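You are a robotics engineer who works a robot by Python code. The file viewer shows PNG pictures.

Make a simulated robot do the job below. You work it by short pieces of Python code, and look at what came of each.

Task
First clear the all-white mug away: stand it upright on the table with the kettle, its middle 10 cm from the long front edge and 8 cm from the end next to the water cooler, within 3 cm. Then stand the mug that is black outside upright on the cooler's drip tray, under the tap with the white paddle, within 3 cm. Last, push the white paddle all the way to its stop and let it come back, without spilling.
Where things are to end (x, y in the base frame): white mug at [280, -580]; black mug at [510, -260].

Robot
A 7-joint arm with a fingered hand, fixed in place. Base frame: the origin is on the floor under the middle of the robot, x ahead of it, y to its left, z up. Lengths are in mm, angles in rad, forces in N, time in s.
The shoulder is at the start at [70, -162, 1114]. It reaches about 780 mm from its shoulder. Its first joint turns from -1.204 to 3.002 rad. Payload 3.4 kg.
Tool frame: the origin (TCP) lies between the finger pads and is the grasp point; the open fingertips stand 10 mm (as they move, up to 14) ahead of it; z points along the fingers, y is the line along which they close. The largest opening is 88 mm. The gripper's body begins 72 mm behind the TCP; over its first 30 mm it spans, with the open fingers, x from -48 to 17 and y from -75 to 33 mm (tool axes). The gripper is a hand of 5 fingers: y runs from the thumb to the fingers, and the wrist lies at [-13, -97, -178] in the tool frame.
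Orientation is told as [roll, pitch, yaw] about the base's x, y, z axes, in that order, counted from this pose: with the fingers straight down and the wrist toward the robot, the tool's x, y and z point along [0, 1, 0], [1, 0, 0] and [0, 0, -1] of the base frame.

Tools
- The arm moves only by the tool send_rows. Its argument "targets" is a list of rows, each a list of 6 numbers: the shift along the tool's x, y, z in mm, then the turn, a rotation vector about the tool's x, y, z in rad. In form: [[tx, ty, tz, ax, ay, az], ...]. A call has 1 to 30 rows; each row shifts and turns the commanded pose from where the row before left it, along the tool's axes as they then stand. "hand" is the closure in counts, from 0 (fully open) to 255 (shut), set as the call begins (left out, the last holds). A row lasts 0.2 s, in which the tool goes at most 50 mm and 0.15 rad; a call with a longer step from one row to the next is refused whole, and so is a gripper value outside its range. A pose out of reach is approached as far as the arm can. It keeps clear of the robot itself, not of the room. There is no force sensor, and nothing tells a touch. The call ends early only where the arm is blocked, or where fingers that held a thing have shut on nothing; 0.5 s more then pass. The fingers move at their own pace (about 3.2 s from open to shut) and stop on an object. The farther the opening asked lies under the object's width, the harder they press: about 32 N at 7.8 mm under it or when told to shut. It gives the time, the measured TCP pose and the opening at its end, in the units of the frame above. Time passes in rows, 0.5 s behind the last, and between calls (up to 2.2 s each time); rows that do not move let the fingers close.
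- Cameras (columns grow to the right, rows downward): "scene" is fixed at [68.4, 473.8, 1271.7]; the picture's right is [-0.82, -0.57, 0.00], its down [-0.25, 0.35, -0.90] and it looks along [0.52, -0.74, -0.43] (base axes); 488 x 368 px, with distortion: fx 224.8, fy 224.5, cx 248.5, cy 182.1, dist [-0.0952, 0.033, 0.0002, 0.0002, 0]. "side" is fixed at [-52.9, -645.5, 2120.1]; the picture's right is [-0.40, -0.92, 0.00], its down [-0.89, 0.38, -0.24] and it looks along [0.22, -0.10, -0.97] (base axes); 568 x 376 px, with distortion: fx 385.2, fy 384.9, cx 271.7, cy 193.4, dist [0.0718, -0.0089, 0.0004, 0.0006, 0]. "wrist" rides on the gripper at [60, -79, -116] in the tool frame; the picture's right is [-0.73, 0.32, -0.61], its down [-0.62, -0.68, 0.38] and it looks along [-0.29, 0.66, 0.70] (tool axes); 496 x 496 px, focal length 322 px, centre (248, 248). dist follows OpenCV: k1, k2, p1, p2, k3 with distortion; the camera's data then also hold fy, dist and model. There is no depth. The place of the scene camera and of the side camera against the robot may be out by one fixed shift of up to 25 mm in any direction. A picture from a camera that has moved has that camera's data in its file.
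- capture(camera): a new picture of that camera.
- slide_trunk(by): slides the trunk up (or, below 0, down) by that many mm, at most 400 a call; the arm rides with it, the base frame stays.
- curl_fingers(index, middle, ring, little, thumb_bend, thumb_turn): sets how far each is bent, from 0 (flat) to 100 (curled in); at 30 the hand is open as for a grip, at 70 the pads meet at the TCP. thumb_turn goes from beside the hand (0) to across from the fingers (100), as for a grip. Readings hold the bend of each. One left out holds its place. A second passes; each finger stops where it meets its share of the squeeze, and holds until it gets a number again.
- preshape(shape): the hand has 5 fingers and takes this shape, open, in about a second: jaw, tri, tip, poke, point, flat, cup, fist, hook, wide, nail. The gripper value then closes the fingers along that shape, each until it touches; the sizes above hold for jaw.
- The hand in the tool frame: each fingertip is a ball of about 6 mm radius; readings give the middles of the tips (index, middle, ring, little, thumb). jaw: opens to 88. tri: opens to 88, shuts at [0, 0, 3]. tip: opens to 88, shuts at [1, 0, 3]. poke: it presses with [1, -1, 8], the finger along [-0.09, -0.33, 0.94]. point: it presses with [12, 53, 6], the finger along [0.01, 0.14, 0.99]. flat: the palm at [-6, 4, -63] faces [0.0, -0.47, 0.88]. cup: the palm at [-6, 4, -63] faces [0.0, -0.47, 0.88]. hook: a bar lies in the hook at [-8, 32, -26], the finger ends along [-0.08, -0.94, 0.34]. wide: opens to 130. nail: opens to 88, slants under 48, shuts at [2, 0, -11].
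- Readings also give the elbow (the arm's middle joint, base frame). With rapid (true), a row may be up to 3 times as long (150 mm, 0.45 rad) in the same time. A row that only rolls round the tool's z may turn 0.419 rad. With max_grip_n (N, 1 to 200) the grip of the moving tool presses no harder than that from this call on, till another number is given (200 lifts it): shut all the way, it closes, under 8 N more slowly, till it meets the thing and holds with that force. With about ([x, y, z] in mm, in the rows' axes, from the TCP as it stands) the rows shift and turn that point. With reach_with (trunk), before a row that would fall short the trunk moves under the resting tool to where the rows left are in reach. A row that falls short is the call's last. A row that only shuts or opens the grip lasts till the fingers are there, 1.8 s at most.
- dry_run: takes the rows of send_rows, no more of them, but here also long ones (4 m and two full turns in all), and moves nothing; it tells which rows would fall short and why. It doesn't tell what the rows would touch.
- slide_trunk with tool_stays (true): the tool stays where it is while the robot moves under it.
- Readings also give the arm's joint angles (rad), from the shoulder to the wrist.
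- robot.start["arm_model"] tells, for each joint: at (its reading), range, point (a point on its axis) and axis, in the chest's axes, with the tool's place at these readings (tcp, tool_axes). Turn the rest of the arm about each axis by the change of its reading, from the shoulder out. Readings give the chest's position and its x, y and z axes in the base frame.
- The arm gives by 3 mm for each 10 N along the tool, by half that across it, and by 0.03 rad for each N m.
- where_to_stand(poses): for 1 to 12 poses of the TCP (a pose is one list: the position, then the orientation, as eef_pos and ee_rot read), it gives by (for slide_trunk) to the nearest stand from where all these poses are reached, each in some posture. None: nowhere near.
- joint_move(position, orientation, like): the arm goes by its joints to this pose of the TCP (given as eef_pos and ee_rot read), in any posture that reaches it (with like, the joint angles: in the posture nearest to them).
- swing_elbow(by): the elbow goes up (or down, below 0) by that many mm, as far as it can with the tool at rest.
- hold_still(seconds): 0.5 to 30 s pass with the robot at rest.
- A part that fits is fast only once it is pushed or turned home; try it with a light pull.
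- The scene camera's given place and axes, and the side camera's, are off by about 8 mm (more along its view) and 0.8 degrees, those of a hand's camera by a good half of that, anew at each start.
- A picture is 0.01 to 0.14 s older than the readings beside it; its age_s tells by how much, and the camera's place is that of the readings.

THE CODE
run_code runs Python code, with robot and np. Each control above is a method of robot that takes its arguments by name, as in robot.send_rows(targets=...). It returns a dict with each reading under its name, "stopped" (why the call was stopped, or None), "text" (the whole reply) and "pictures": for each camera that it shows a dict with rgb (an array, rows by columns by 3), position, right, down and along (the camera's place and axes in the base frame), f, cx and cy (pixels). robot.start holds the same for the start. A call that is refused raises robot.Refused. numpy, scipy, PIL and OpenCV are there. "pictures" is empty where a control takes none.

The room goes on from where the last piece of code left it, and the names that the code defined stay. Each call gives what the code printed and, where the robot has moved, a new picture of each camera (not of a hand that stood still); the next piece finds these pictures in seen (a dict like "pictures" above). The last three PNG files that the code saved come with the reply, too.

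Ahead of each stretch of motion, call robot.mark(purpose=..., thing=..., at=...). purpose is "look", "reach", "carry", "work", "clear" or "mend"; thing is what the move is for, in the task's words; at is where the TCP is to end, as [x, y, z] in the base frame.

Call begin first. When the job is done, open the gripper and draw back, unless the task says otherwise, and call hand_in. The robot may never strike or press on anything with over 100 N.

Request:
begin()

```text
The code runs in /workdir/runs/start0.
time: 0.0
eef_pos: [317.2, -445.6, 991.2]
ee_rot: [0.001, -0.001, 0.002]
gripper_width: 87.7
shape: jaw
bend: [30.0, 30.0, 30.0, 30.0, 30.0, 97.0]
fingertips: [[4.7, 48.8, 2.2], [-8.7, 49.7, 3.3], [-23.1, 49.4, -0.1], [-36.4, 47.9, -16.1], [-0.3, -49.8, 0.5]]
joint angles: [-0.941, 1.136, 1.403, 2.101, 1.482, -1.412, 0.099]
elbow: [-12.1, -452.7, 1048.5]
trunk travel left (down, up): [-600.0, 340.0]
chest position: [-0.3, -2.8, 1114.5]
chest axes: [[1.0, 0.0, 0.0004], [0.0, 1.0, 0.0025], [-0.0004, -0.0025, 1.0]]
at 0 s; pictures: scene, wrist, side
```

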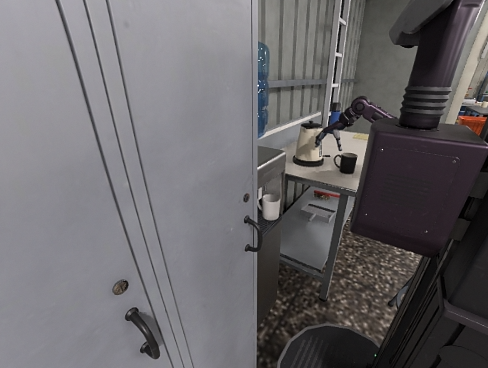

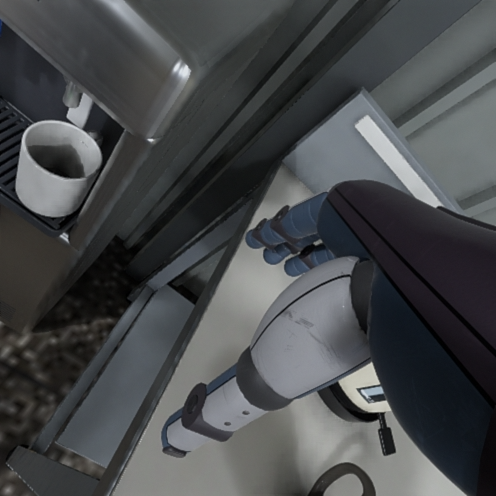

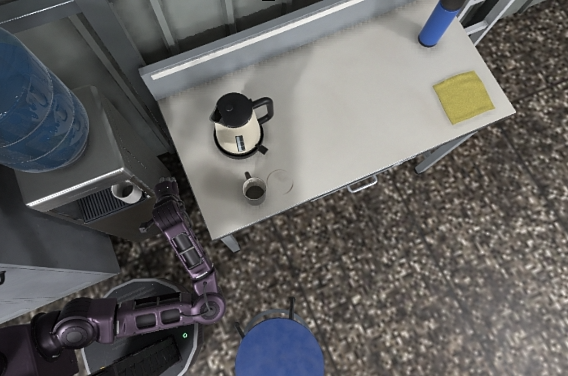

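```python
from PIL import Image
import cv2, os
S=robot.start
print(S.keys())
print(S['arm_model'])
for k,p in S['pictures'].items():
    print(k,{a:b for a,b in p.items() if a!='rgb'})
def crop(p,box,sc,name):
    im=Image.fromarray(np.asarray(p['rgb'] if isinstance(p,dict) else p).astype(np.uint8)).crop(box)
    im=im.resize((int(im.width*sc),int(im.height*sc)),Image.BICUBIC); im.save(name)
P0=S['pictures']
crop(P0['scene'],(235,100,385,250),6,'a.png')
crop(P0['side'],(50,130,310,270),4,'b.png')
crop(P0['wrist'],(0,40,200,280),4,'c.png')
```

```text
dict_keys(['stopped', 'text', 'time', 'eef_pos', 'ee_rot', 'gripper_width', 'shape', 'bend', 'fingertips', 'joint angles', 'elbow', 'trunk travel left (down, up)', 'chest position', 'chest axes', 'pictures', 'arm_model'])
{'at': [-0.94056, 1.13569, 1.40394, 2.1019, 1.48248, -1.41215, 0.09983], 'range': [[-1.15192, 2.96706], [-0.40143, 2.56563], [-2.56563, 2.56563], [0.03491, 2.51327], [-2.86234, 2.86234], [-1.41372, 1.41372], [-3.00197, 3.00197]], 'point': [[70.5, -92.3, 0.2], [70.5, -158.8, 0.4], [38.9, -242.9, -22.4], [-11.3, -451.0, -64.4], [65.7, -470.8, -26.0], [221.9, -452.7, 56.3], [254.9, -452.9, 12.4]], 'axis': [[0.0, -1.0, 0.0025], [-0.589, 0.0021, 0.8082], [-0.3406, -0.9075, -0.2459], [-0.459, -0.0678, 0.8858], [0.88, 0.1021, 0.4638], [0.0809, -0.9946, 0.0654], [0.6012, -0.0036, -0.7991]], 'slides': [False, False, False, False, False, False, False], 'tcp': [318.6, -440.9, -121.6], 'tool_axes': [[-0.0013, 1.0, -0.0055], [1.0, 0.0013, -0.0008], [-0.0008, -0.0055, -1.0]]}
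scene {'position': array([  68.4,  473.8, 1271.7]), 'right': array([-0.8195, -0.573 ,  0.    ]), 'down': array([-0.2479,  0.3545, -0.9016]), 'along': array([ 0.5166, -0.7389, -0.4325]), 'f': 224.8, 'cx': 248.5, 'cy': 182.1, 'fy': 224.5, 'dist': array([-0.0952,  0.033 ,  0.0002,  0.0002,  0.    ]), 'model': 'radial', 'age_s': 0.084}
wrist {'position': array([ 238.2, -384.9, 1103.9]), 'right': array([ 0.3232, -0.726 ,  0.607 ]), 'down': array([-0.6813, -0.6237, -0.3832]), 'along': array([ 0.6568, -0.2896, -0.6962]), 'f': 322.0, 'cx': 248.0, 'cy': 248.0, 'age_s': 0.032}
side {'position': array([ -52.9, -645.5, 2120.1]), 'right': array([-0.3957, -0.9184,  0.    ]), 'down': array([-0.8914,  0.384 , -0.2408]), 'along': array([ 0.2211, -0.0953, -0.9706]), 'f': 385.2, 'cx': 271.7, 'cy': 193.4, 'fy': 384.9, 'dist': array([ 0.0718, -0.0089,  0.0004,  0.0006,  0.    ]), 'model': 'radial', 'age_s': 0.086}
at 0 s; pictures: a.png, b.png, c.png
```

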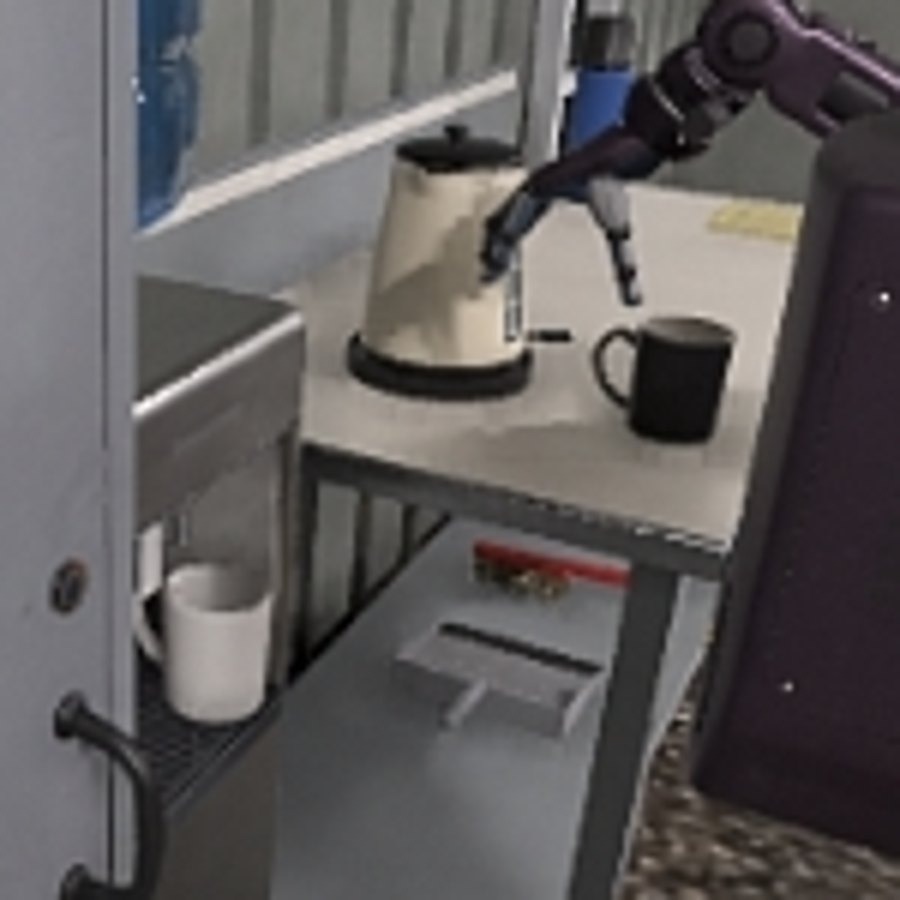

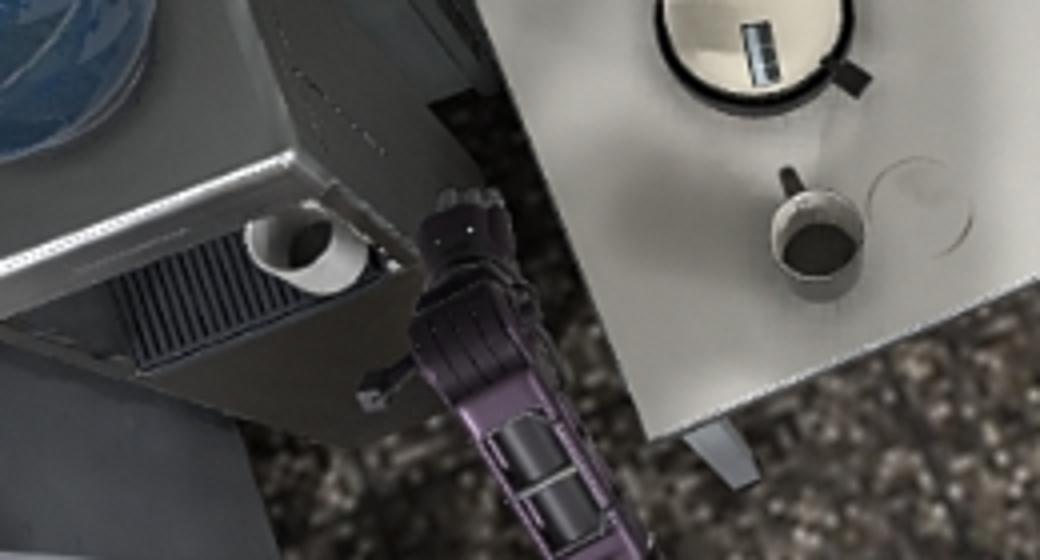

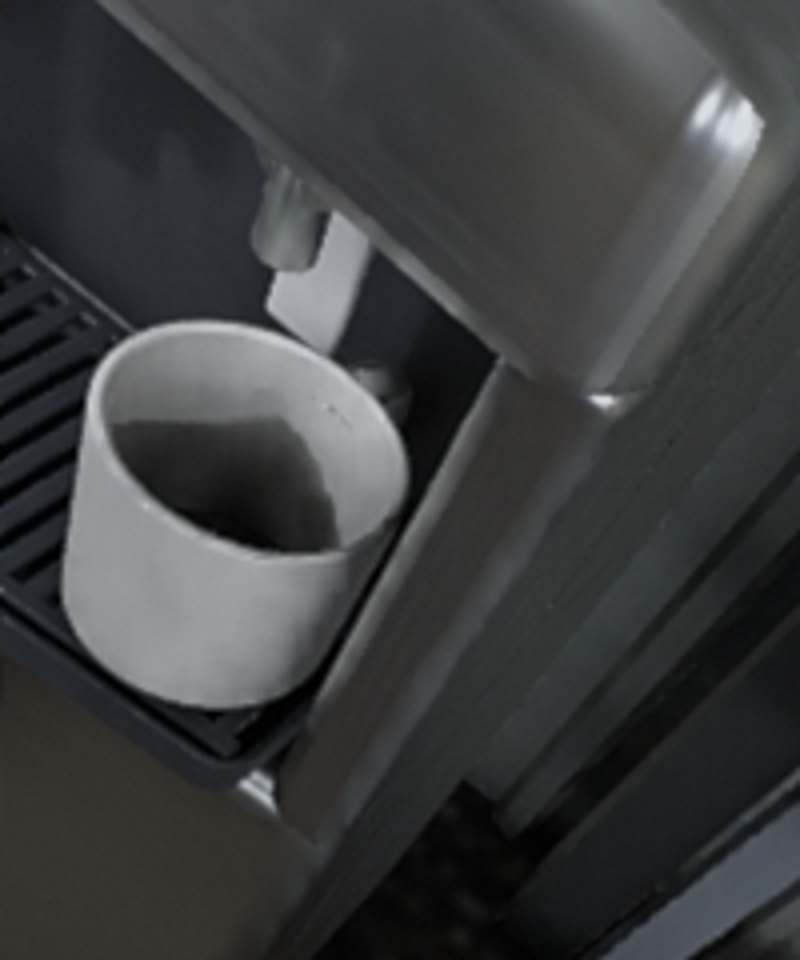

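```python
from scipy.spatial.transform import Rotation as Rot
from scipy.optimize import least_squares
from PIL import ImageDraw
def Kd(p):
    K=np.array([[p['f'],0,p['cx']],[0,p.get('fy',p['f']),p['cy']],[0,0,1.]]); d=np.array(p.get('dist',np.zeros(5)),float); return K,d
def Rc(p): return np.array([p['right'],p['down'],p['along']],float)
def proj(p,X):
    X=np.atleast_2d(np.array(X,float)); K,d=Kd(p); C=(X-p['position'])@Rc(p).T
    return cv2.projectPoints(C,np.zeros(3),np.zeros(3),K,d)[0].reshape(-1,2)
def ray(p,uv):
    K,d=Kd(p); n=cv2.undistortPoints(np.array([[uv]],float),K,d).ravel()
    v=Rc(p).T@np.array([n[0],n[1],1]); return v/np.linalg.norm(v)
def onp(p,uv,val,ax=2):
    v=ray(p,uv); return p['position']+v*(val-p['position'][ax])/v[ax]
def tri(*obs):
    A=np.zeros((3,3));b=np.zeros(3)
    for p,uv in obs:
        v=ray(p,uv);M=np.eye(3)-np.outer(v,v);A+=M;b+=M@p['position']
    X=np.linalg.solve(A,b)
    return X.round(1),[round(float(np.linalg.norm(np.cross(X-p['position'],ray(p,uv)))),1) for p,uv in obs]
def cap(cam,n=1):
    ims=[]
    for i in range(n):
        r=robot.capture(camera=cam); p=r['pictures'][cam]; ims.append(np.asarray(p['rgb']).astype(float))
    p=dict(p); p['rgb']=np.mean(ims,0); return p
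def gcrop(p,box,sc,name,gamma=1.0,pts=None,lines=None,step=10):
    a=np.asarray(p['rgb']).astype(float); a=255*(a/255)**gamma
    im=Image.fromarray(a.astype(np.uint8)).crop(box)
    im=im.resize((int(im.width*sc),int(im.height*sc)),Image.BICUBIC); d=ImageDraw.Draw(im)
    T=lambda u,v:((u-box[0]+.5)*sc,(v-box[1]+.5)*sc)
    for u in range((box[0]//step+1)*step,box[2],step):
        x,_=T(u,0); d.line([(x,0),(x,8)],fill='yellow'); d.text((x-8,9),str(u),fill='yellow')
    for v in range((box[1]//step+1)*step,box[3],step):
        _,y=T(0,v); d.line([(0,y),(8,y)],fill='yellow'); d.text((10,y-5),str(v),fill='yellow')
    if pts is not None:
        for u,v in proj(p,pts):
            x,y=T(u,v); d.ellipse([x-2,y-2,x+2,y+2],fill='red')
    if lines is not None:
        for L in lines:
            d.line([T(u,v) for u,v in proj(p,L)],fill='lime')
    im.save(name)
A={c:cap(c,6) for c in ['scene','side','wrist']}
print(robot.capture(camera='side')['text'])
gcrop(A['scene'],(245,140,305,240),10,'a.png',0.7)
gcrop(A['side'],(10,150,170,250),7,'b.png',0.7)
gcrop(A['wrist'],(0,0,210,290),4,'c.png',0.6)
```

```text
taken
at 0 s; pictures: a.png, b.png, c.png
```

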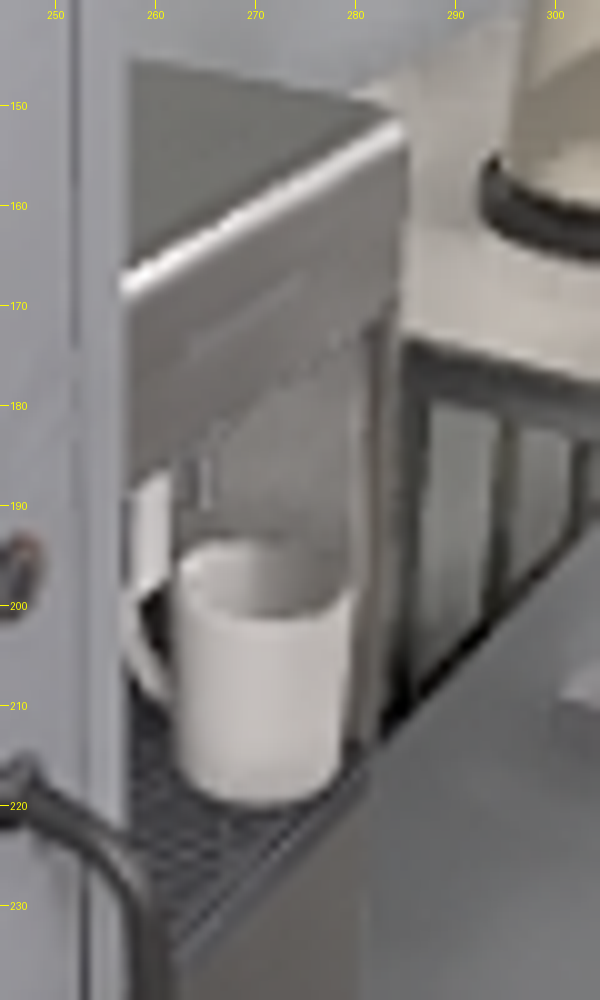

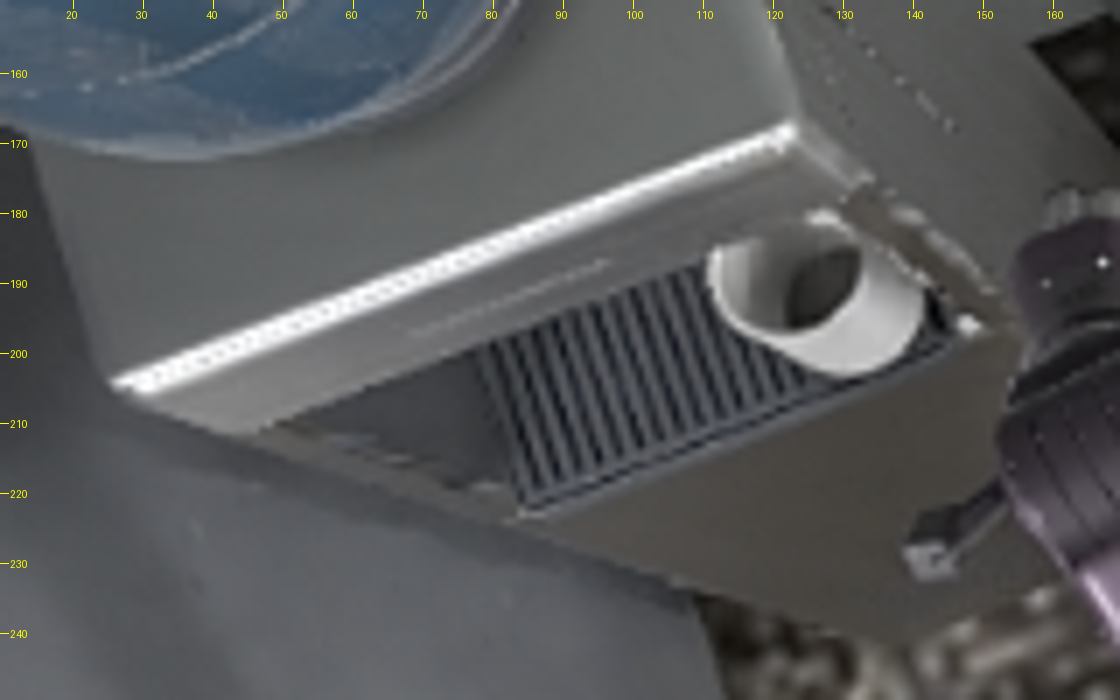

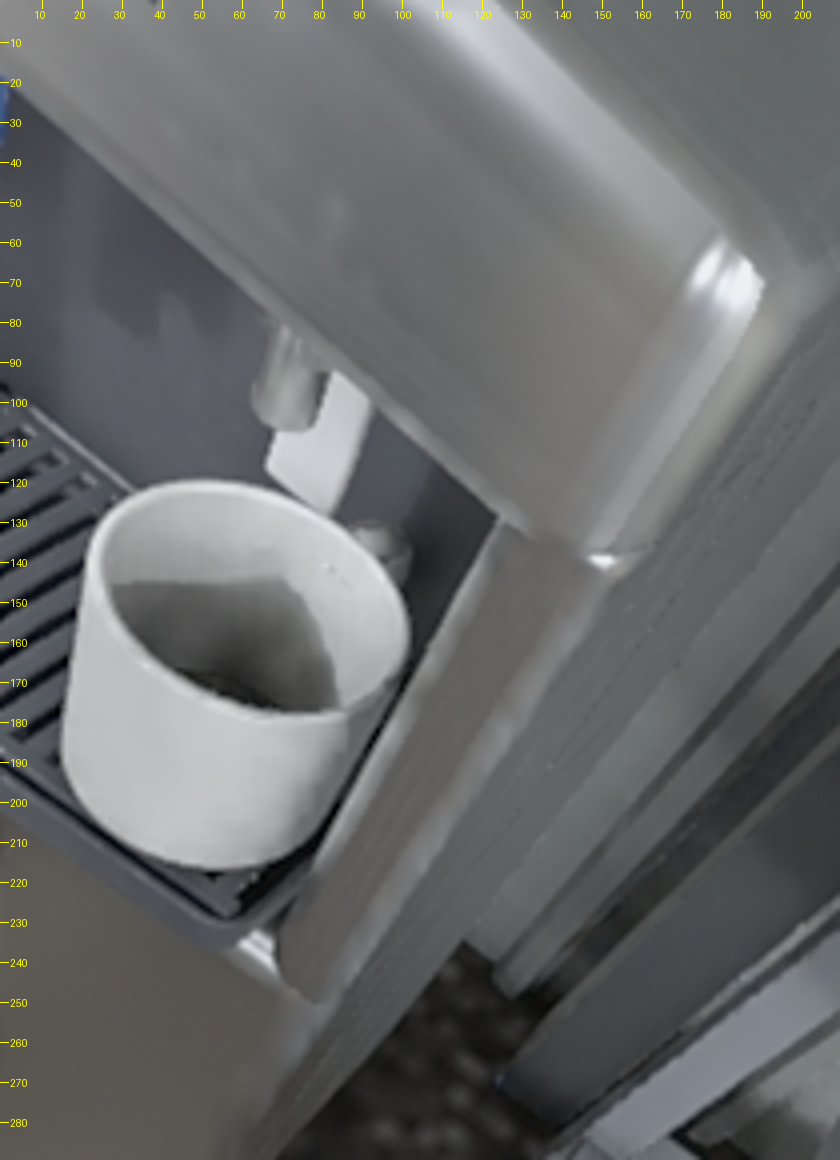

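```python
R0=np.array([[0,1,0],[1,0,0],[0,0,-1.]]).T
def Rof(e): return Rot.from_euler('xyz',e).as_matrix()@R0
def eof(R): return Rot.from_matrix(R@R0.T).as_euler('xyz')
tips=np.array(S['eef_pos'])+np.array(S['fingertips'])@Rof(S['ee_rot']).T
print(tips)
gcrop(A['scene'],(275,110,375,200),10,'a.png',0.7,pts=tips)
gcrop(A['side'],(130,140,300,260),7,'b.png',0.7,pts=tips)
gcrop(A['wrist'],(0,0,496,496),2,'c.png',0.6,pts=tips,step=20)
```

```text
[[ 365.99266891 -440.80020748  989.05350219]
 [ 366.92057782 -454.19727176  987.9410033 ]
 [ 366.64599975 -468.60124252  991.32629991]
 [ 365.15664881 -481.9202412  1007.31148392]
 [ 267.4012238  -445.99909813  990.64990051]]
at 0 s; pictures: a.png, b.png, c.png
```

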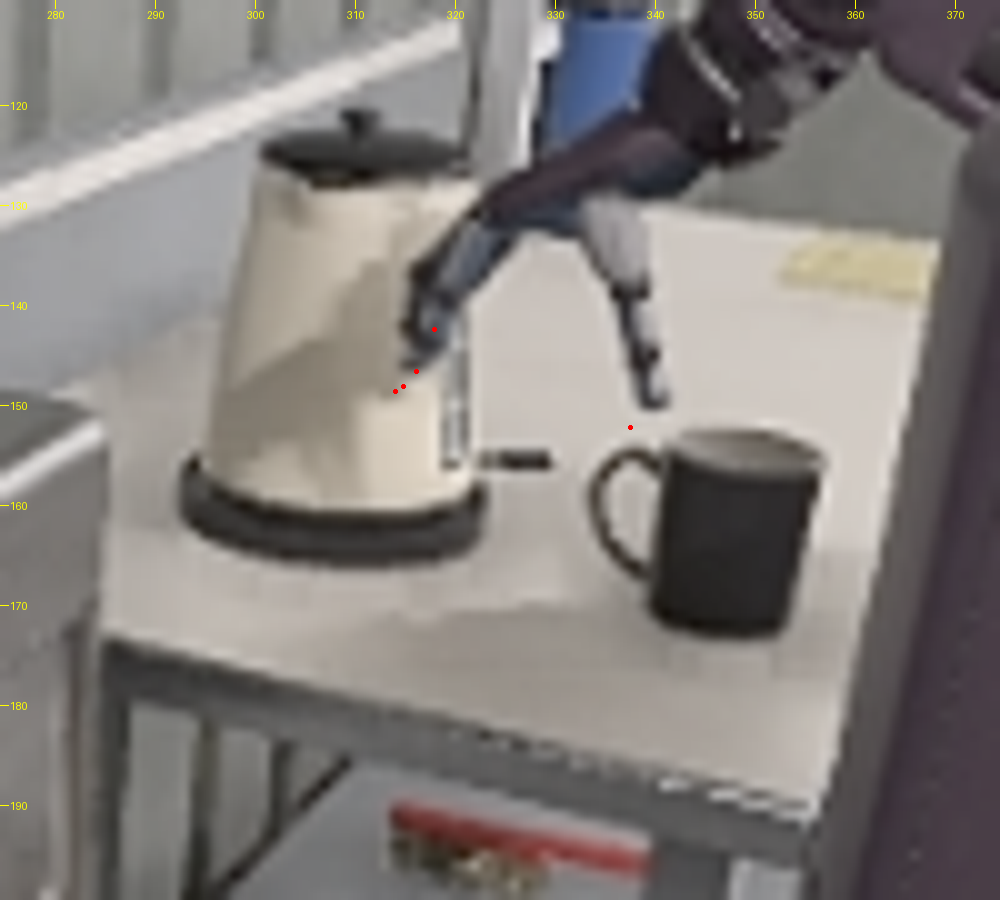

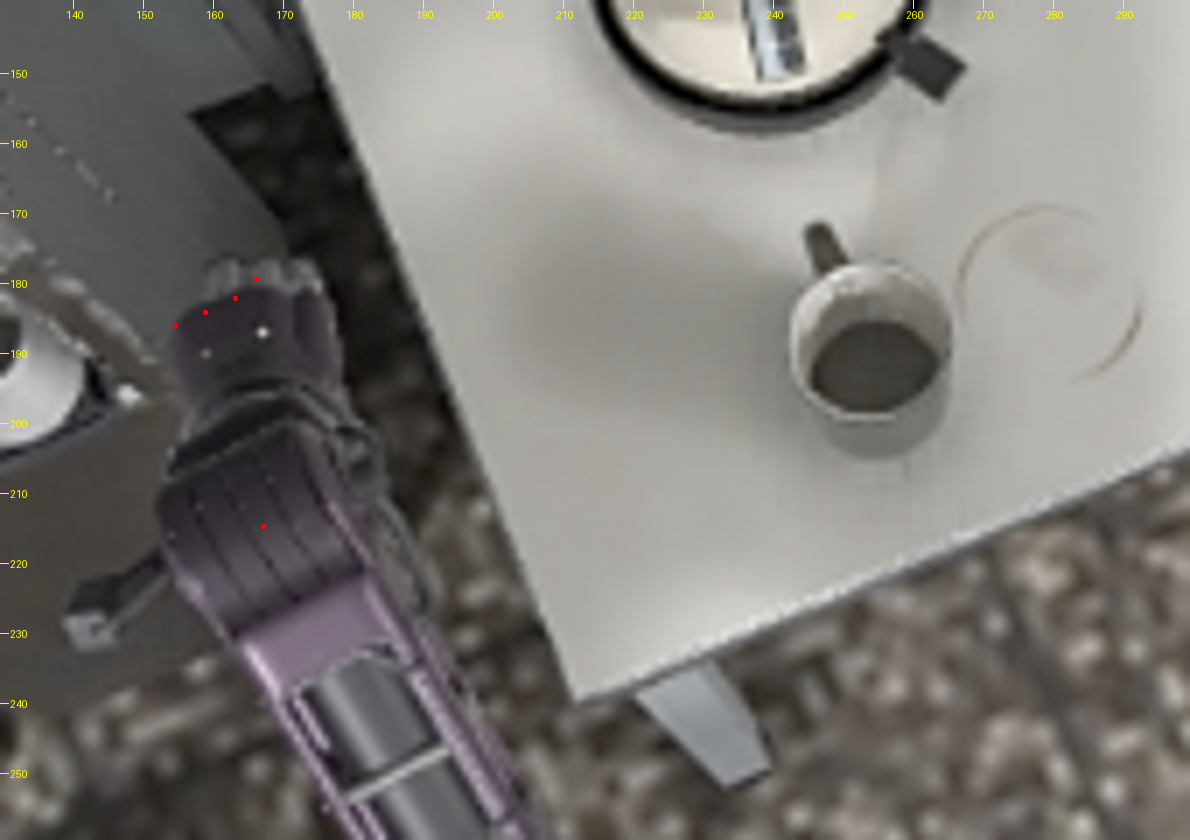

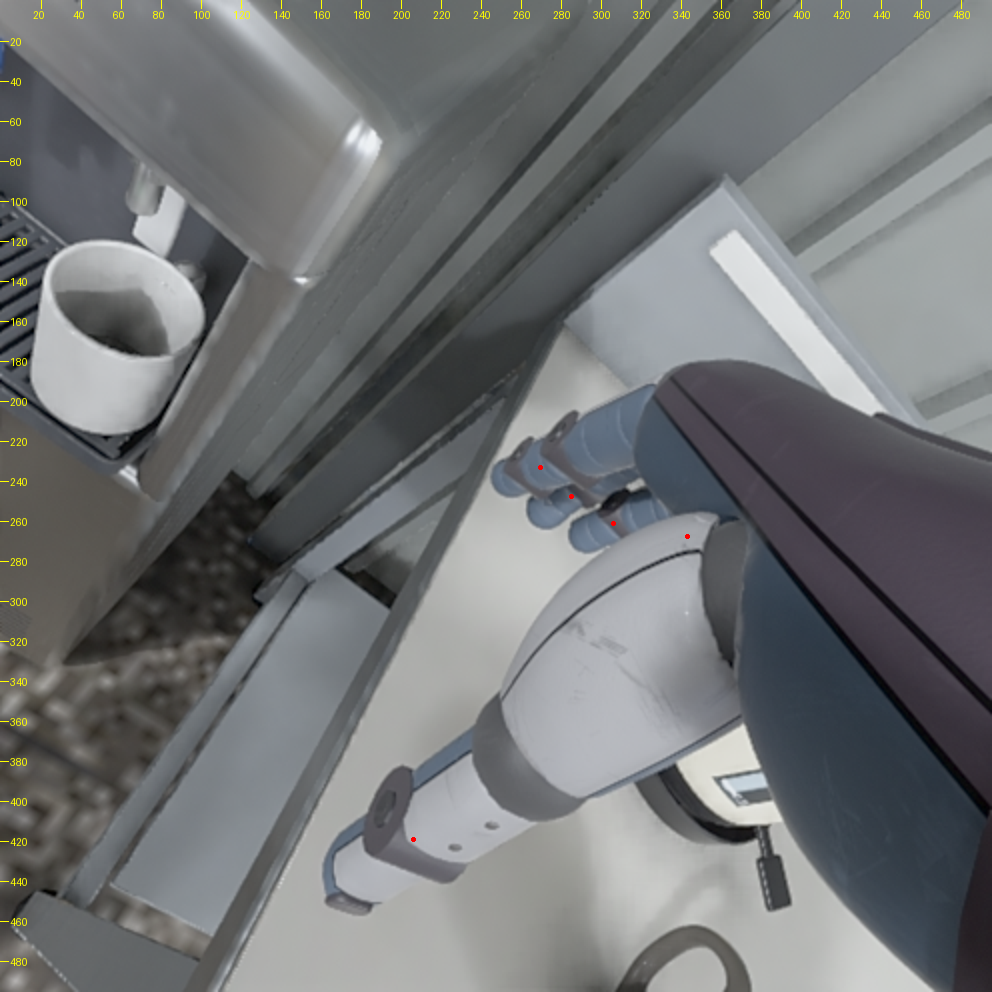

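```python
sc,sd,wr=A['scene'],A['side'],A['wrist']
print('white rim',tri((sc,(271,197.3)),(sd,(121.5,187.5)),(wr,(61,149))))
print('white rim sc/sd',tri((sc,(271,197.3)),(sd,(121.5,187.5))))
print('black rim',tri((sc,(348.8,154.8)),(sd,(253.8,188.3))))
print('cooler corner',tri((sc,(284.3,152)),(sd,(122.5,168)),(wr,(186,68))))
print('switch end',tri((sc,(329,155.5)),(sd,(266,151.5)),(wr,(389,453))))
print('spout',tri((sc,(264.5,190)),(wr,(70.5,101))))
print('niche top corner',tri((sc,(280,173)),(wr,(125,129))))
print('tray corner',tri((sd,(147.5,196)),(wr,(64,236))))
for z in (800,830,860):
    print(z,onp(sd,(212,240),z),onp(sd,(299,203.5),z),onp(sd,(172.5,140),z),onp(sd,(516,112),z),onp(sc,(286,173),z),onp(sc,(355,191.5),z),onp(wr,(282,162),z),onp(wr,(108,495),z))
```

```text
white rim (array([ 477.4, -284.7,  785.1]), [2.1, 11.8, 12.6])
white rim sc/sd (array([ 483.8, -294.4,  780.7]), [0.0, 0.0])
black rim (array([ 265.3, -717.8,  905. ]), [2.5, 2.5])
cooler corner (array([ 462.3, -354. ,  973. ]), [5.4, 13.2, 15.0])
switch end (array([ 389.3, -808.4,  837.7]), [13.4, 5.3, 15.0])
spout (array([ 495.1, -256.9,  828.2]), [1.9, 1.9])
niche top corner (array([ 459.1, -324.4,  889.4]), [4.7, 4.7])
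tray corner (array([ 508.1, -310.2,  536.6]), [7.9, 7.9])
800 [ 177.73307135 -522.63380908  800.        ] [ 176.40777681 -848.57542835  800.        ] [ 574.45506315 -523.04427809  800.        ] [  177.38148539 -1705.98324415   800.        ] [ 532.65666375 -538.06903998  800.        ] [ 178.2966966  -528.55136238  800.        ] [ 738.93649562 -499.44737805  800.        ] [ 236.66509754 -494.52575145  800.        ]
830 [ 172.4918077  -525.42601098  830.        ] [ 171.19663121 -843.96042732  830.        ] [ 560.19807361 -525.82715186  830.        ] [  172.14821173 -1681.883178     830.        ] [ 503.13005804 -473.71442646  830.        ] [ 171.30729465 -464.80207073  830.        ] [ 689.50544966 -488.13964083  830.        ] [ 236.81661802 -483.70386088  830.        ]
860 [ 167.25054405 -528.21821288  860.        ] [ 165.98548561 -839.3454263   860.        ] [ 545.94108407 -528.61002562  860.        ] [  166.91493807 -1657.78311185   860.        ] [ 473.60345233 -409.35981293  860.        ] [ 164.31789271 -401.05277908  860.        ] [ 640.07440369 -476.83190361  860.        ] [ 236.9681385  -472.88197031  860.        ]
at 0 s; pictures: none, as the robot has not moved
```

```python
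gcrop(wr,(235,195,335,295),9,'a.png',0.7)
gcrop(wr,(150,380,250,480),9,'b.png',0.7)
gcrop(sd,(0,0,568,376),2.2,'c.png',0.7,step=20)
```

```text
at 0 s; pictures: a.png, b.png, c.png
```

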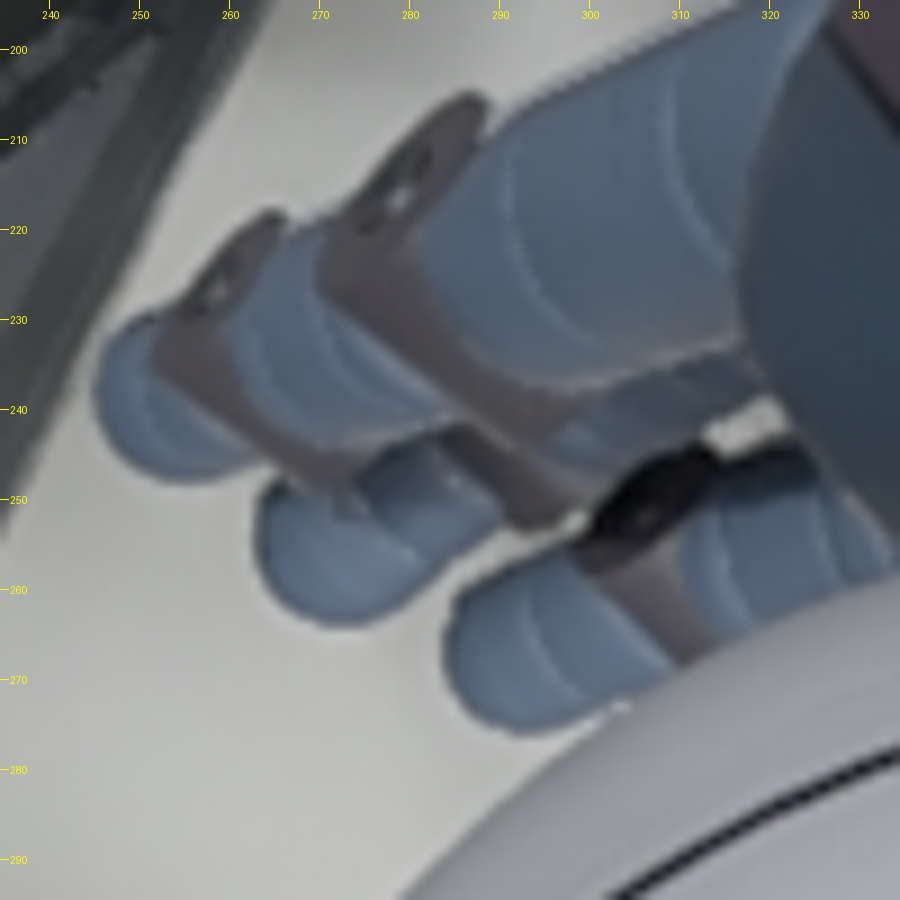

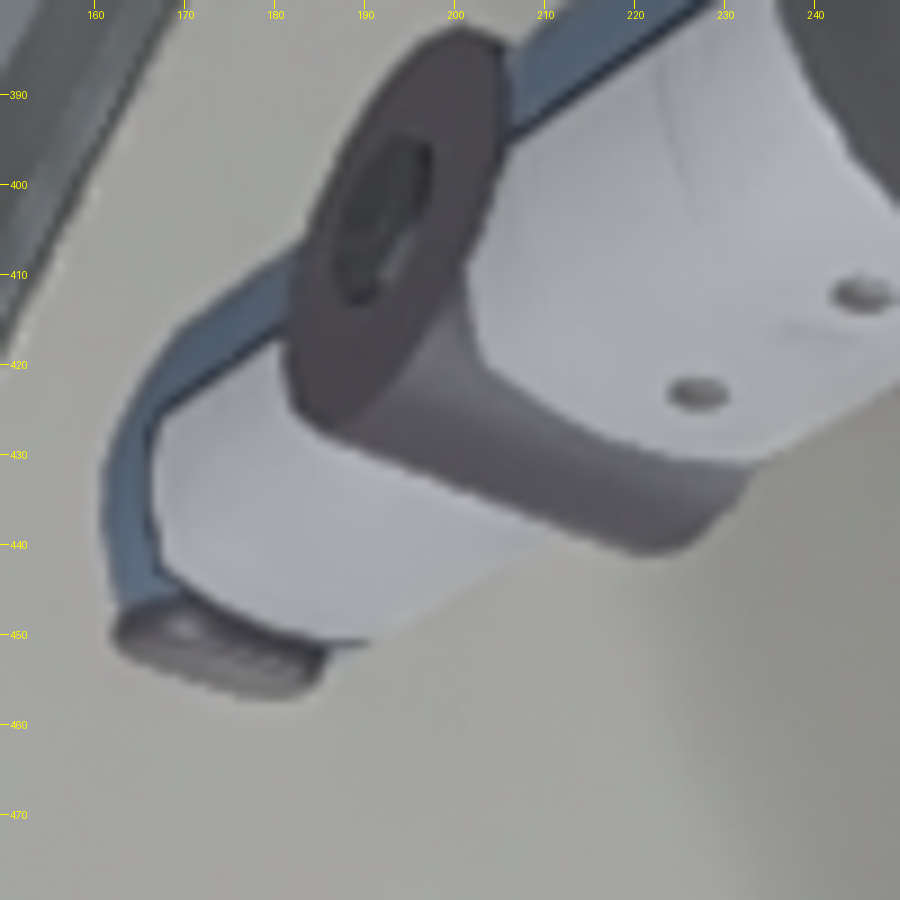

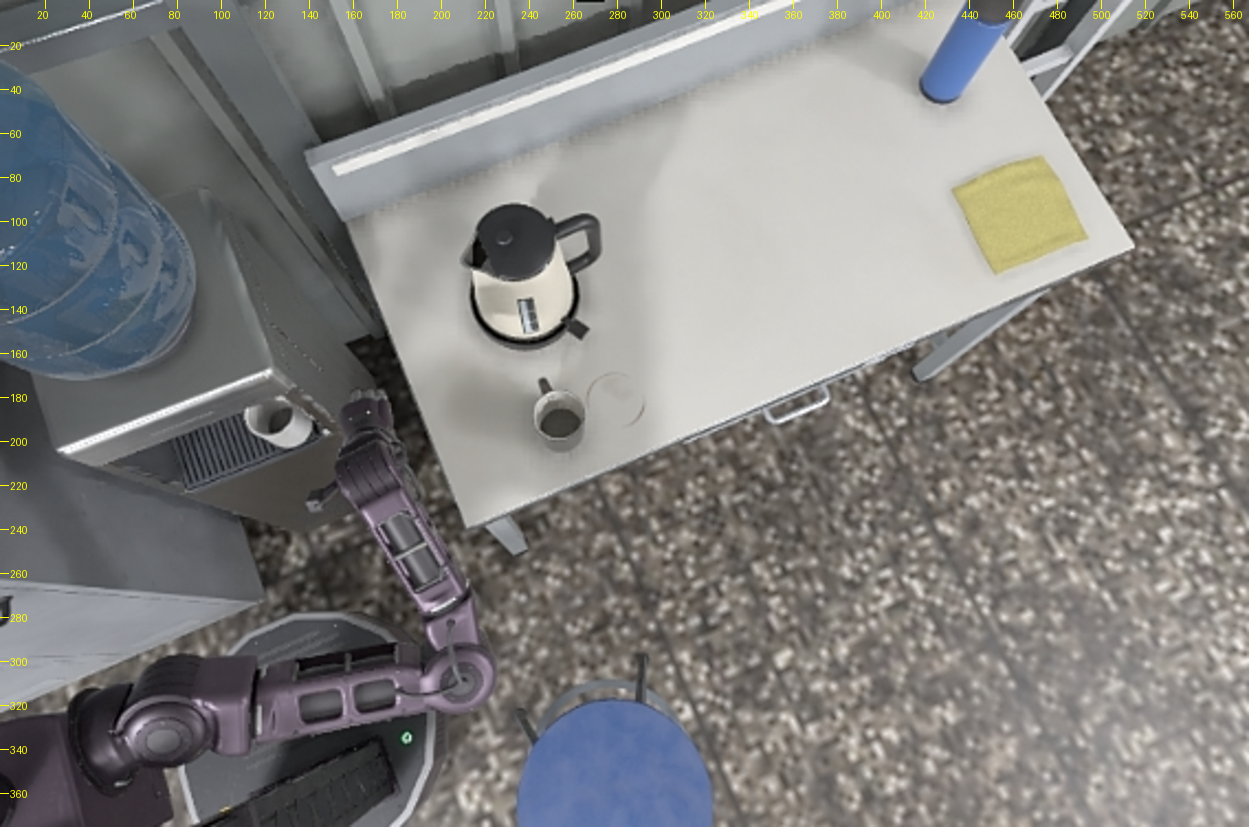

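```python
PAR={}  # name:(init,prior sigma or None)
def par(n,v,s=None): PAR[n]=[float(v),s,float(v)]
for a in 'xyz': par('com'+a,0,14)
for c,(st,sr) in {'scene':(5,.009),'side':(5,.009),'wrist':(3.5,.006)}.items():
    for i in range(3): par(f'{c}t{i}',0,st*(1.8 if i==2 else 1)); par(f'{c}r{i}',0,sr)
def cal(p,c,q=None):
    q=q or Q; p=dict(p); R=Rc(p)
    pos=p['position']+R.T@np.array([q[f'{c}t{i}'] for i in range(3)])
    if c!='wrist': pos=pos+np.array([q['com'+a] for a in 'xyz'])
    R=Rot.from_rotvec([q[f'{c}r{i}'] for i in range(3)]).as_matrix()@R
    p['position']=pos;p['right'],p['down'],p['along']=R; return p
PIC={'sc':(sc,'scene'),'sd':(sd,'side'),'w0':(wr,'wrist')}
OBS=[]
def ob(kind,pic,uvs,fn,s=0.7):
    K,d=Kd(PIC[pic][0]); n=cv2.undistortPoints(np.array(uvs,float).reshape(-1,1,2),K,d).reshape(-1,2)
    OBS.append((kind,pic,n,fn,s,uvs))
def circ(c,r,n=48):
    t=np.linspace(0,2*np.pi,n+1); return np.array(c)+np.c_[r*np.cos(t),r*np.sin(t),0*t]
def res1(o,q,cams):
    kind,pic,n,fn,s,_=o; p=cams[pic]; R=Rc(p); g=fn(q)
    if kind=='p':
        C=R@(np.array(g,float)-p['position']); return (C[:2]/C[2]-n[0])*p['f']
    h=np.c_[n,np.ones(len(n))]
    if kind=='l':
        l=np.cross(R@(np.array(g[0],float)-p['position']),R@np.array(g[1],float)); return h@l/np.hypot(l[0],l[1])*p['f']
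    if kind=='c':
        H=np.c_[R[:,0]*g[1],R[:,1]*g[1],R@(np.array(g[0],float)-p['position'])]; Hi=np.linalg.inv(H)
        m=h@Hi.T; rho=np.hypot(m[:,0],m[:,1]); val=rho-abs(m[:,2])
        gr=(np.c_[m[:,0]/rho,m[:,1]/rho,-np.sign(m[:,2])])@Hi
        return val/np.hypot(gr[:,0],gr[:,1])*p['f']
def fit(show=True):
    global Q
    names=list(PAR); x0=np.array([PAR[n][0] for n in names])
    def f(x):
        q=dict(zip(names,x)); cams={k:cal(p,c,q) for k,(p,c) in PIC.items()}
        r=[res1(o,q,cams)/o[4] for o in OBS]
        r.append([(q[n]-PAR[n][2])/(PAR[n][1] or 300) for n in names]); return np.concatenate(r)
    so=least_squares(f,x0,x_scale=[PAR[n][1] or 10 for n in names],loss='soft_l1',f_scale=2)
    Q=dict(zip(names,so.x)); sig=np.sqrt(np.diag(np.linalg.inv(so.jac.T@so.jac)))
    for n in names: PAR[n][0]=Q[n]
    if show:
        print('; '.join(f'{n}={Q[n]:.4g}±{s:.2g}' for n,s in zip(names,sig)))
        cams={k:cal(p,c,Q) for k,(p,c) in PIC.items()}
        for i,o in enumerate(OBS):
            r=res1(o,Q,cams)
            if abs(r/o[4]).max()>2: print(i,o[0],o[1],o[5],r.round(1))
X,Y,Z=np.eye(3)
for i,uv in [(0,(254.7,238.3)),(1,(272.4,254.5)),(2,(293.4,266.5)),(4,(180,433))]:
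    ob('p','w0',[uv],lambda q,i=i:tips[i],2 if i<4 else 4)
ob('p','sc',[(339.8,148.7)],lambda q:tips[4]); ob('p','sc',[(316,145.3)],lambda q:tips[0])
ob('p','sd',[(142.3,229)],lambda q:cal(wr,'wrist',q)['position']-8*wr['along'],2.5)
# table
par('tx',180,4);par('ty',-500,4);par('tz',820);par('tyaw',0,.005)
endl=lambda q:([q['tx'],q['ty'],q['tz']],[1,q['tyaw'],0]); frl=lambda q:([q['tx'],q['ty'],q['tz']],[-q['tyaw'],1,0])
ob('l','sd',[(212,239.5),(172.5,140),(156.3,99.5)],endl); ob('l','sd',[(212,239.5),(299,203),(514,110.5)],frl)
ob('l','sc',[(286,173),(320,181.3),(355,191)],endl); ob('l','w0',[(282,162),(264.5,195),(235,254),(169,380),(150,419),(113,495)],endl,1)
def pt(name,init,obs,s=.8):
    for a,v in zip('xyz',init): par(name+a,v)
    for pic,uv in obs: ob('p',pic,[uv],lambda q:[q[name+a] for a in 'xyz'],s*(1.5 if pic[0]=='w' else 1))
pt('sw',(389,-790,840),[('sc',(329,155.5)),('sd',(265.8,151.5)),('w0',(389,453))])
pt('strip',(720,-520,950),[('sd',(151.3,77)),('w0',(360,119.5))],1.2)
pt('bk',(720,-500,820),[('sd',(156.3,99.5)),('w0',(282,161))],1.2)
# white mug
for n,v in dict(wx=480,wy=-270,wz1=790,wz0=700,wr1=40,wr0=38,bx=270,by=-700,bz1=910,br1=39,br0=37).items(): par(n,v)
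wtop=lambda q:([q['wx'],q['wy'],q['wz1']],q['wr1']); wbot=lambda q:([q['wx'],q['wy'],q['wz0']],q['wr0'])
ob('c','w0',[(21,140),(27,127.5),(37,121.3),(50,119),(65,121.3),(80,127.7),(93,139),(100,151),(101.5,161),(96,172),(85,177.5),(70,179),(52,175),(35,165.5),(24,152)],wtop,.8)
ob('c','w0',[(14.7,188),(19,200),(30,210),(42,214.7),(55,216.3),(67,214),(76,208.5)],wbot,.8)
ob('c','sc',[(262,197),(268,193.3),(279.7,197.7),(271,201.7),(264,200)],wtop,.5)
ob('c','sc',[(263,216.7),(270,219.8),(277,217.7)],wbot,.5)
ob('c','sd',[(110.3,187),(112.3,193.5),(117,197),(122,197.8),(129,194.7),(133,187)],wtop,.5)
ob('c','sd',[(127,202.5),(131,203),(137,200.5),(140.5,195.5),(141,192)],wbot,.5)
btop=lambda q:([q['bx'],q['by'],q['bz1']],q['br1']); bbot=lambda q:([q['bx'],q['by'],q['tz']+2],q['br0'])
ob('c','sd',[(242.3,188),(254,177),(265.5,188.5),(254,200),(245.5,180),(262,180)],btop,.5)
ob('c','sd',[(254.5,205.3),(247,202),(262,202)],bbot,.5)
ob('c','sc',[(340.7,154.3),(357,155.5),(348,152.4),(349,157.3)],btop,.5)
ob('c','sc',[(339.5,170.5),(346.5,173.2),(352.7,172)],bbot,.5)
# cooler
for n,v in dict(cx=460,cz1=885,cyr=-325,cyl=-70,trx=440,trz=700).items(): par(n,v)
par('cyaw',0,.02)
hood=lambda q:([q['cx'],-260,q['cz1']],[-q['cyaw'],1,0]); pil=lambda q:([q['cx'],q['cyr'],0],Z); trf=lambda q:([q['trx'],-260,q['trz']],[-q['cyaw'],1,0])
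ob('l','w0',[(2,22.5),(60,72.5),(94,101.5),(125,128.5)],hood,1); ob('l','sc',[(260,187),(280,173)],hood,1); ob('l','sd',[(50,209.5),(80,197.5),(110,185.3)],hood,1)
ob('l','w0',[(124,130),(102,167),(77,214)],pil,1); ob('l','sc',[(280.6,180),(280,210)],pil,1)
pt('sp',(500,-260,830),[('sc',(264.3,190)),('w0',(70.5,100.5))])
PAR['spx']=[510,4,510];PAR['spy']=[-260,4,-260]
fit()
```

```text
comx=7.821±6.3; comy=12.24±7.2; comz=-4.12±7.5; scenet0=-0.03382±4.6; scener0=0.002873±0.0063; scenet1=0.1356±4.7; scener1=-0.001868±0.0053; scenet2=1.558±7.7; scener2=-0.01447±0.0055; sidet0=-1.894±4.8; sider0=0.004766±0.0052; sidet1=0.0643±4.7; sider1=0.001986±0.0049; sidet2=0.5843±7.7; sider2=-0.001771±0.0037; wristt0=7.822±0.88; wristr0=0.001153±0.0047; wristt1=-3.077±1; wristr1=-0.0006136±0.0037; wristt2=3.313±1.9; wristr2=0.002695±0.0036; tx=182.7±2.3; ty=-504.7±1.8; tz=799.3±3.3; tyaw=0.0005149±0.0035; swx=390.9±2.7; swy=-792.9±4.9; swz=837.9±4; stripx=743±7.2; stripy=-530.7±3.3; stripz=948.1±4.4; bkx=747.7±9; bky=-504.5±3.5; bkz=802.9±7.7; wx=489±2.4; wy=-276.7±1.7; wz1=775.3±3.1; wz0=682.2±4.3; wr1=39.08±0.39; wr0=37.18±0.81; bx=268.3±1.9; by=-699.3±3.2; bz1=892.8±3.5; br1=39.08±0.78; br0=35.76±1.3; cx=466.8±3.3; cz1=884.2±3.4; cyr=-326.8±1.6; cyl=-70±3e+02; trx=440±3e+02; trz=700±3e+02; cyaw=0.01002±0.01; spx=511.3±2.7; spy=-256.4±2; spz=817.6±3.4
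6 p sd [(142.3, 229)] [ 1.2 -5.8]
at 0 s; pictures: none, as the robot has not moved
```

```python
csc,csd,cwr=cal(sc,'scene'),cal(sd,'side'),cal(wr,'wrist')
print('paddle corner',tri((csc,(261.7,197)),(cwr,(82,129))))
print('paddle bottom mid',onp(cwr,(73.7,122.7),-257,1))
for z in (770,780,790): print(z,onp(cwr,(65.5,116.5),z),onp(cwr,(82,129),z))
for x in (540,550): print(x,[onp(cwr,uv,x,0).round() for uv in [(65.5,116.5),(82,129),(83,92),(93,101),(1,25),(0,36)]])
for uv in [(85,223),(146,198),(77,198)]: print('tray',onp(csd,uv,680))
for uv in [(0,189),(55,233),(7,102),(32,122),(77,218)]: print('tray w',onp(cwr,uv,680))
print('locker floor',onp(csd,(118,272),0),onp(csd,(108,235),0))
print('locker edge',onp(csc,(257,200),340,0),onp(csc,(257,200),0,1))
print('cooler top',onp(csd,(25,204),975),onp(csd,(123,167),975))
print('handle black',onp(csd,(246,171.5),865),onp(csc,(333.3,160),-699,1))
print('handle white',onp(cwr,(97,134),760),onp(cwr,(97,134),750))
print('kettle',onp(csd,(238,134),810),onp(csd,(238,158),805))
print('stool',onp(csd,(279,317),600),onp(csd,(279,317),450))
AM=S['arm_model']
def fk(qj,ch=None):
    ch=np.array(S['chest position']) if ch is None else np.array(ch)
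    R=np.eye(3);t=np.zeros(3);pts=[]
    for i in range(7):
        p=np.array(AM['point'][i]);a=np.array(AM['axis'][i]);a=a/np.linalg.norm(a)
        pts.append(R@p+t)
        Ri=Rot.from_rotvec(a*(qj[i]-AM['at'][i])).as_matrix()
        t=t+R@(p-Ri@p);R=R@Ri
    Cx=np.array(S['chest axes']).T
    return Cx@(R@np.array(AM['tcp'])+t)+ch, Cx@R@np.array(AM['tool_axes']).T, np.array(pts)@Cx.T+ch
print(fk(S['joint angles']))
def Rg(head,pitch,flip):
    h,p=np.radians([head,pitch]); z=np.array([np.cos(h)*np.cos(p),np.sin(h)*np.cos(p),-np.sin(p)])
    y=np.array([-np.sin(h),np.cos(h),0])*(1 if flip else -1); return np.c_[np.cross(y,z),y,z]
for name,pos,R in [('w flip',[489,-277,740],Rg(-40,22,1)),('w norm',[489,-277,740],Rg(-35,20,0)),('w tab flip',[280,-580,860],Rg(-70,22,1)),('b flip',[268,-699,860],Rg(-45,22,1)),('b norm',[268,-699,865],Rg(0,15,0)),('b tray norm',[508,-258,745],Rg(0,15,0)),('b tray flip',[508,-258,740],Rg(-25,22,1))]:
    print(name,robot.where_to_stand(poses=[list(pos)+list(eof(R))])['text'])
```

```text
paddle corner (array([ 531.3, -267.9,  769. ]), [1.6, 1.6])
paddle bottom mid [ 531.97298986 -257.          769.77609283]
770 [ 530.98721968 -246.69293139  770.        ] [ 532.57360538 -267.83095407  770.        ]
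780 [ 522.5140554  -250.92751824  780.        ] [ 524.05343988 -271.43926655  780.        ]
790 [ 514.04089111 -255.16210509  790.        ] [ 515.53327438 -275.04757903  790.        ]
540 [array([ 540., -242.,  759.]), array([ 540., -265.,  761.]), array([ 540., -252.,  811.]), array([ 540., -265.,  811.]), array([ 540., -155.,  806.]), array([ 540., -155.,  792.])]
550 [array([ 550., -237.,  748.]), array([ 550., -260.,  750.]), array([ 550., -247.,  801.]), array([ 550., -261.,  801.]), array([ 550., -147.,  795.]), array([ 550., -147.,  781.])]
tray [448.91579262 -86.03596146 680.        ]
tray [ 450.59815541 -321.39198451  680.        ]
tray [552.42808922 -86.84461307 680.        ]
tray w [ 452.29415762 -240.67400086  680.        ]
tray w [ 447.18535885 -318.96909032  680.        ]
tray w [ 560.32854346 -156.10641892  680.        ]
tray w [ 560.46048156 -192.87724267  680.        ]
tray w [ 482.79791837 -323.55073985  680.        ]
locker floor [359.36762006  90.58165429   0.        ] [569.8164833   79.60217073   0.        ]
locker edge [340.          70.72235544 979.36174406] [ 3.84898974e+02 -5.68434189e-14  9.30289766e+02]
cooler top [471.48561697 -57.17490085 975.        ] [ 469.26399195 -353.2598947   975.        ]
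handle black [ 340.49426604 -699.91089213  865.        ] [ 343.0237622  -699.          849.22909542]
handle white [ 550.80269906 -278.72964149  760.        ] [ 559.60224197 -275.53877241  750.        ]
kettle [ 499.65937166 -730.58938068  810.        ] [ 416.90375476 -696.23214668  805.        ]
stool [-151.34876133 -611.02229784  600.        ] [-161.94902349 -608.99010738  450.        ]
(array([ 318.36018088, -443.61666159,  991.55688503]), array([[-0.00143816,  0.999999  , -0.00155916],
       [ 1.00001242,  0.00143832, -0.00335911],
       [-0.00335791, -0.00155683, -1.00001179]]), array([[  70.19992   ,  -95.1005    , 1114.49745   ],
       [  70.19985485, -161.601     , 1114.5312    ],
       [  38.61990454, -245.6561139 , 1091.53755782],
       [ -11.51763533, -453.66953702, 1049.0334854 ],
       [  65.51271691, -473.61076381, 1087.299424  ],
       [ 221.79697094, -455.81078506, 1169.50518698],
       [ 254.76362938, -455.91226836, 1125.57966289]]))
w flip by: 0.0
w norm by: 0.0
w tab flip by: 0.0
b flip by: -200.0
b norm by: -100.0
b tray norm by: -100.0
b tray flip by: 0.0
at 0 s; pictures: scene, wrist, side
```

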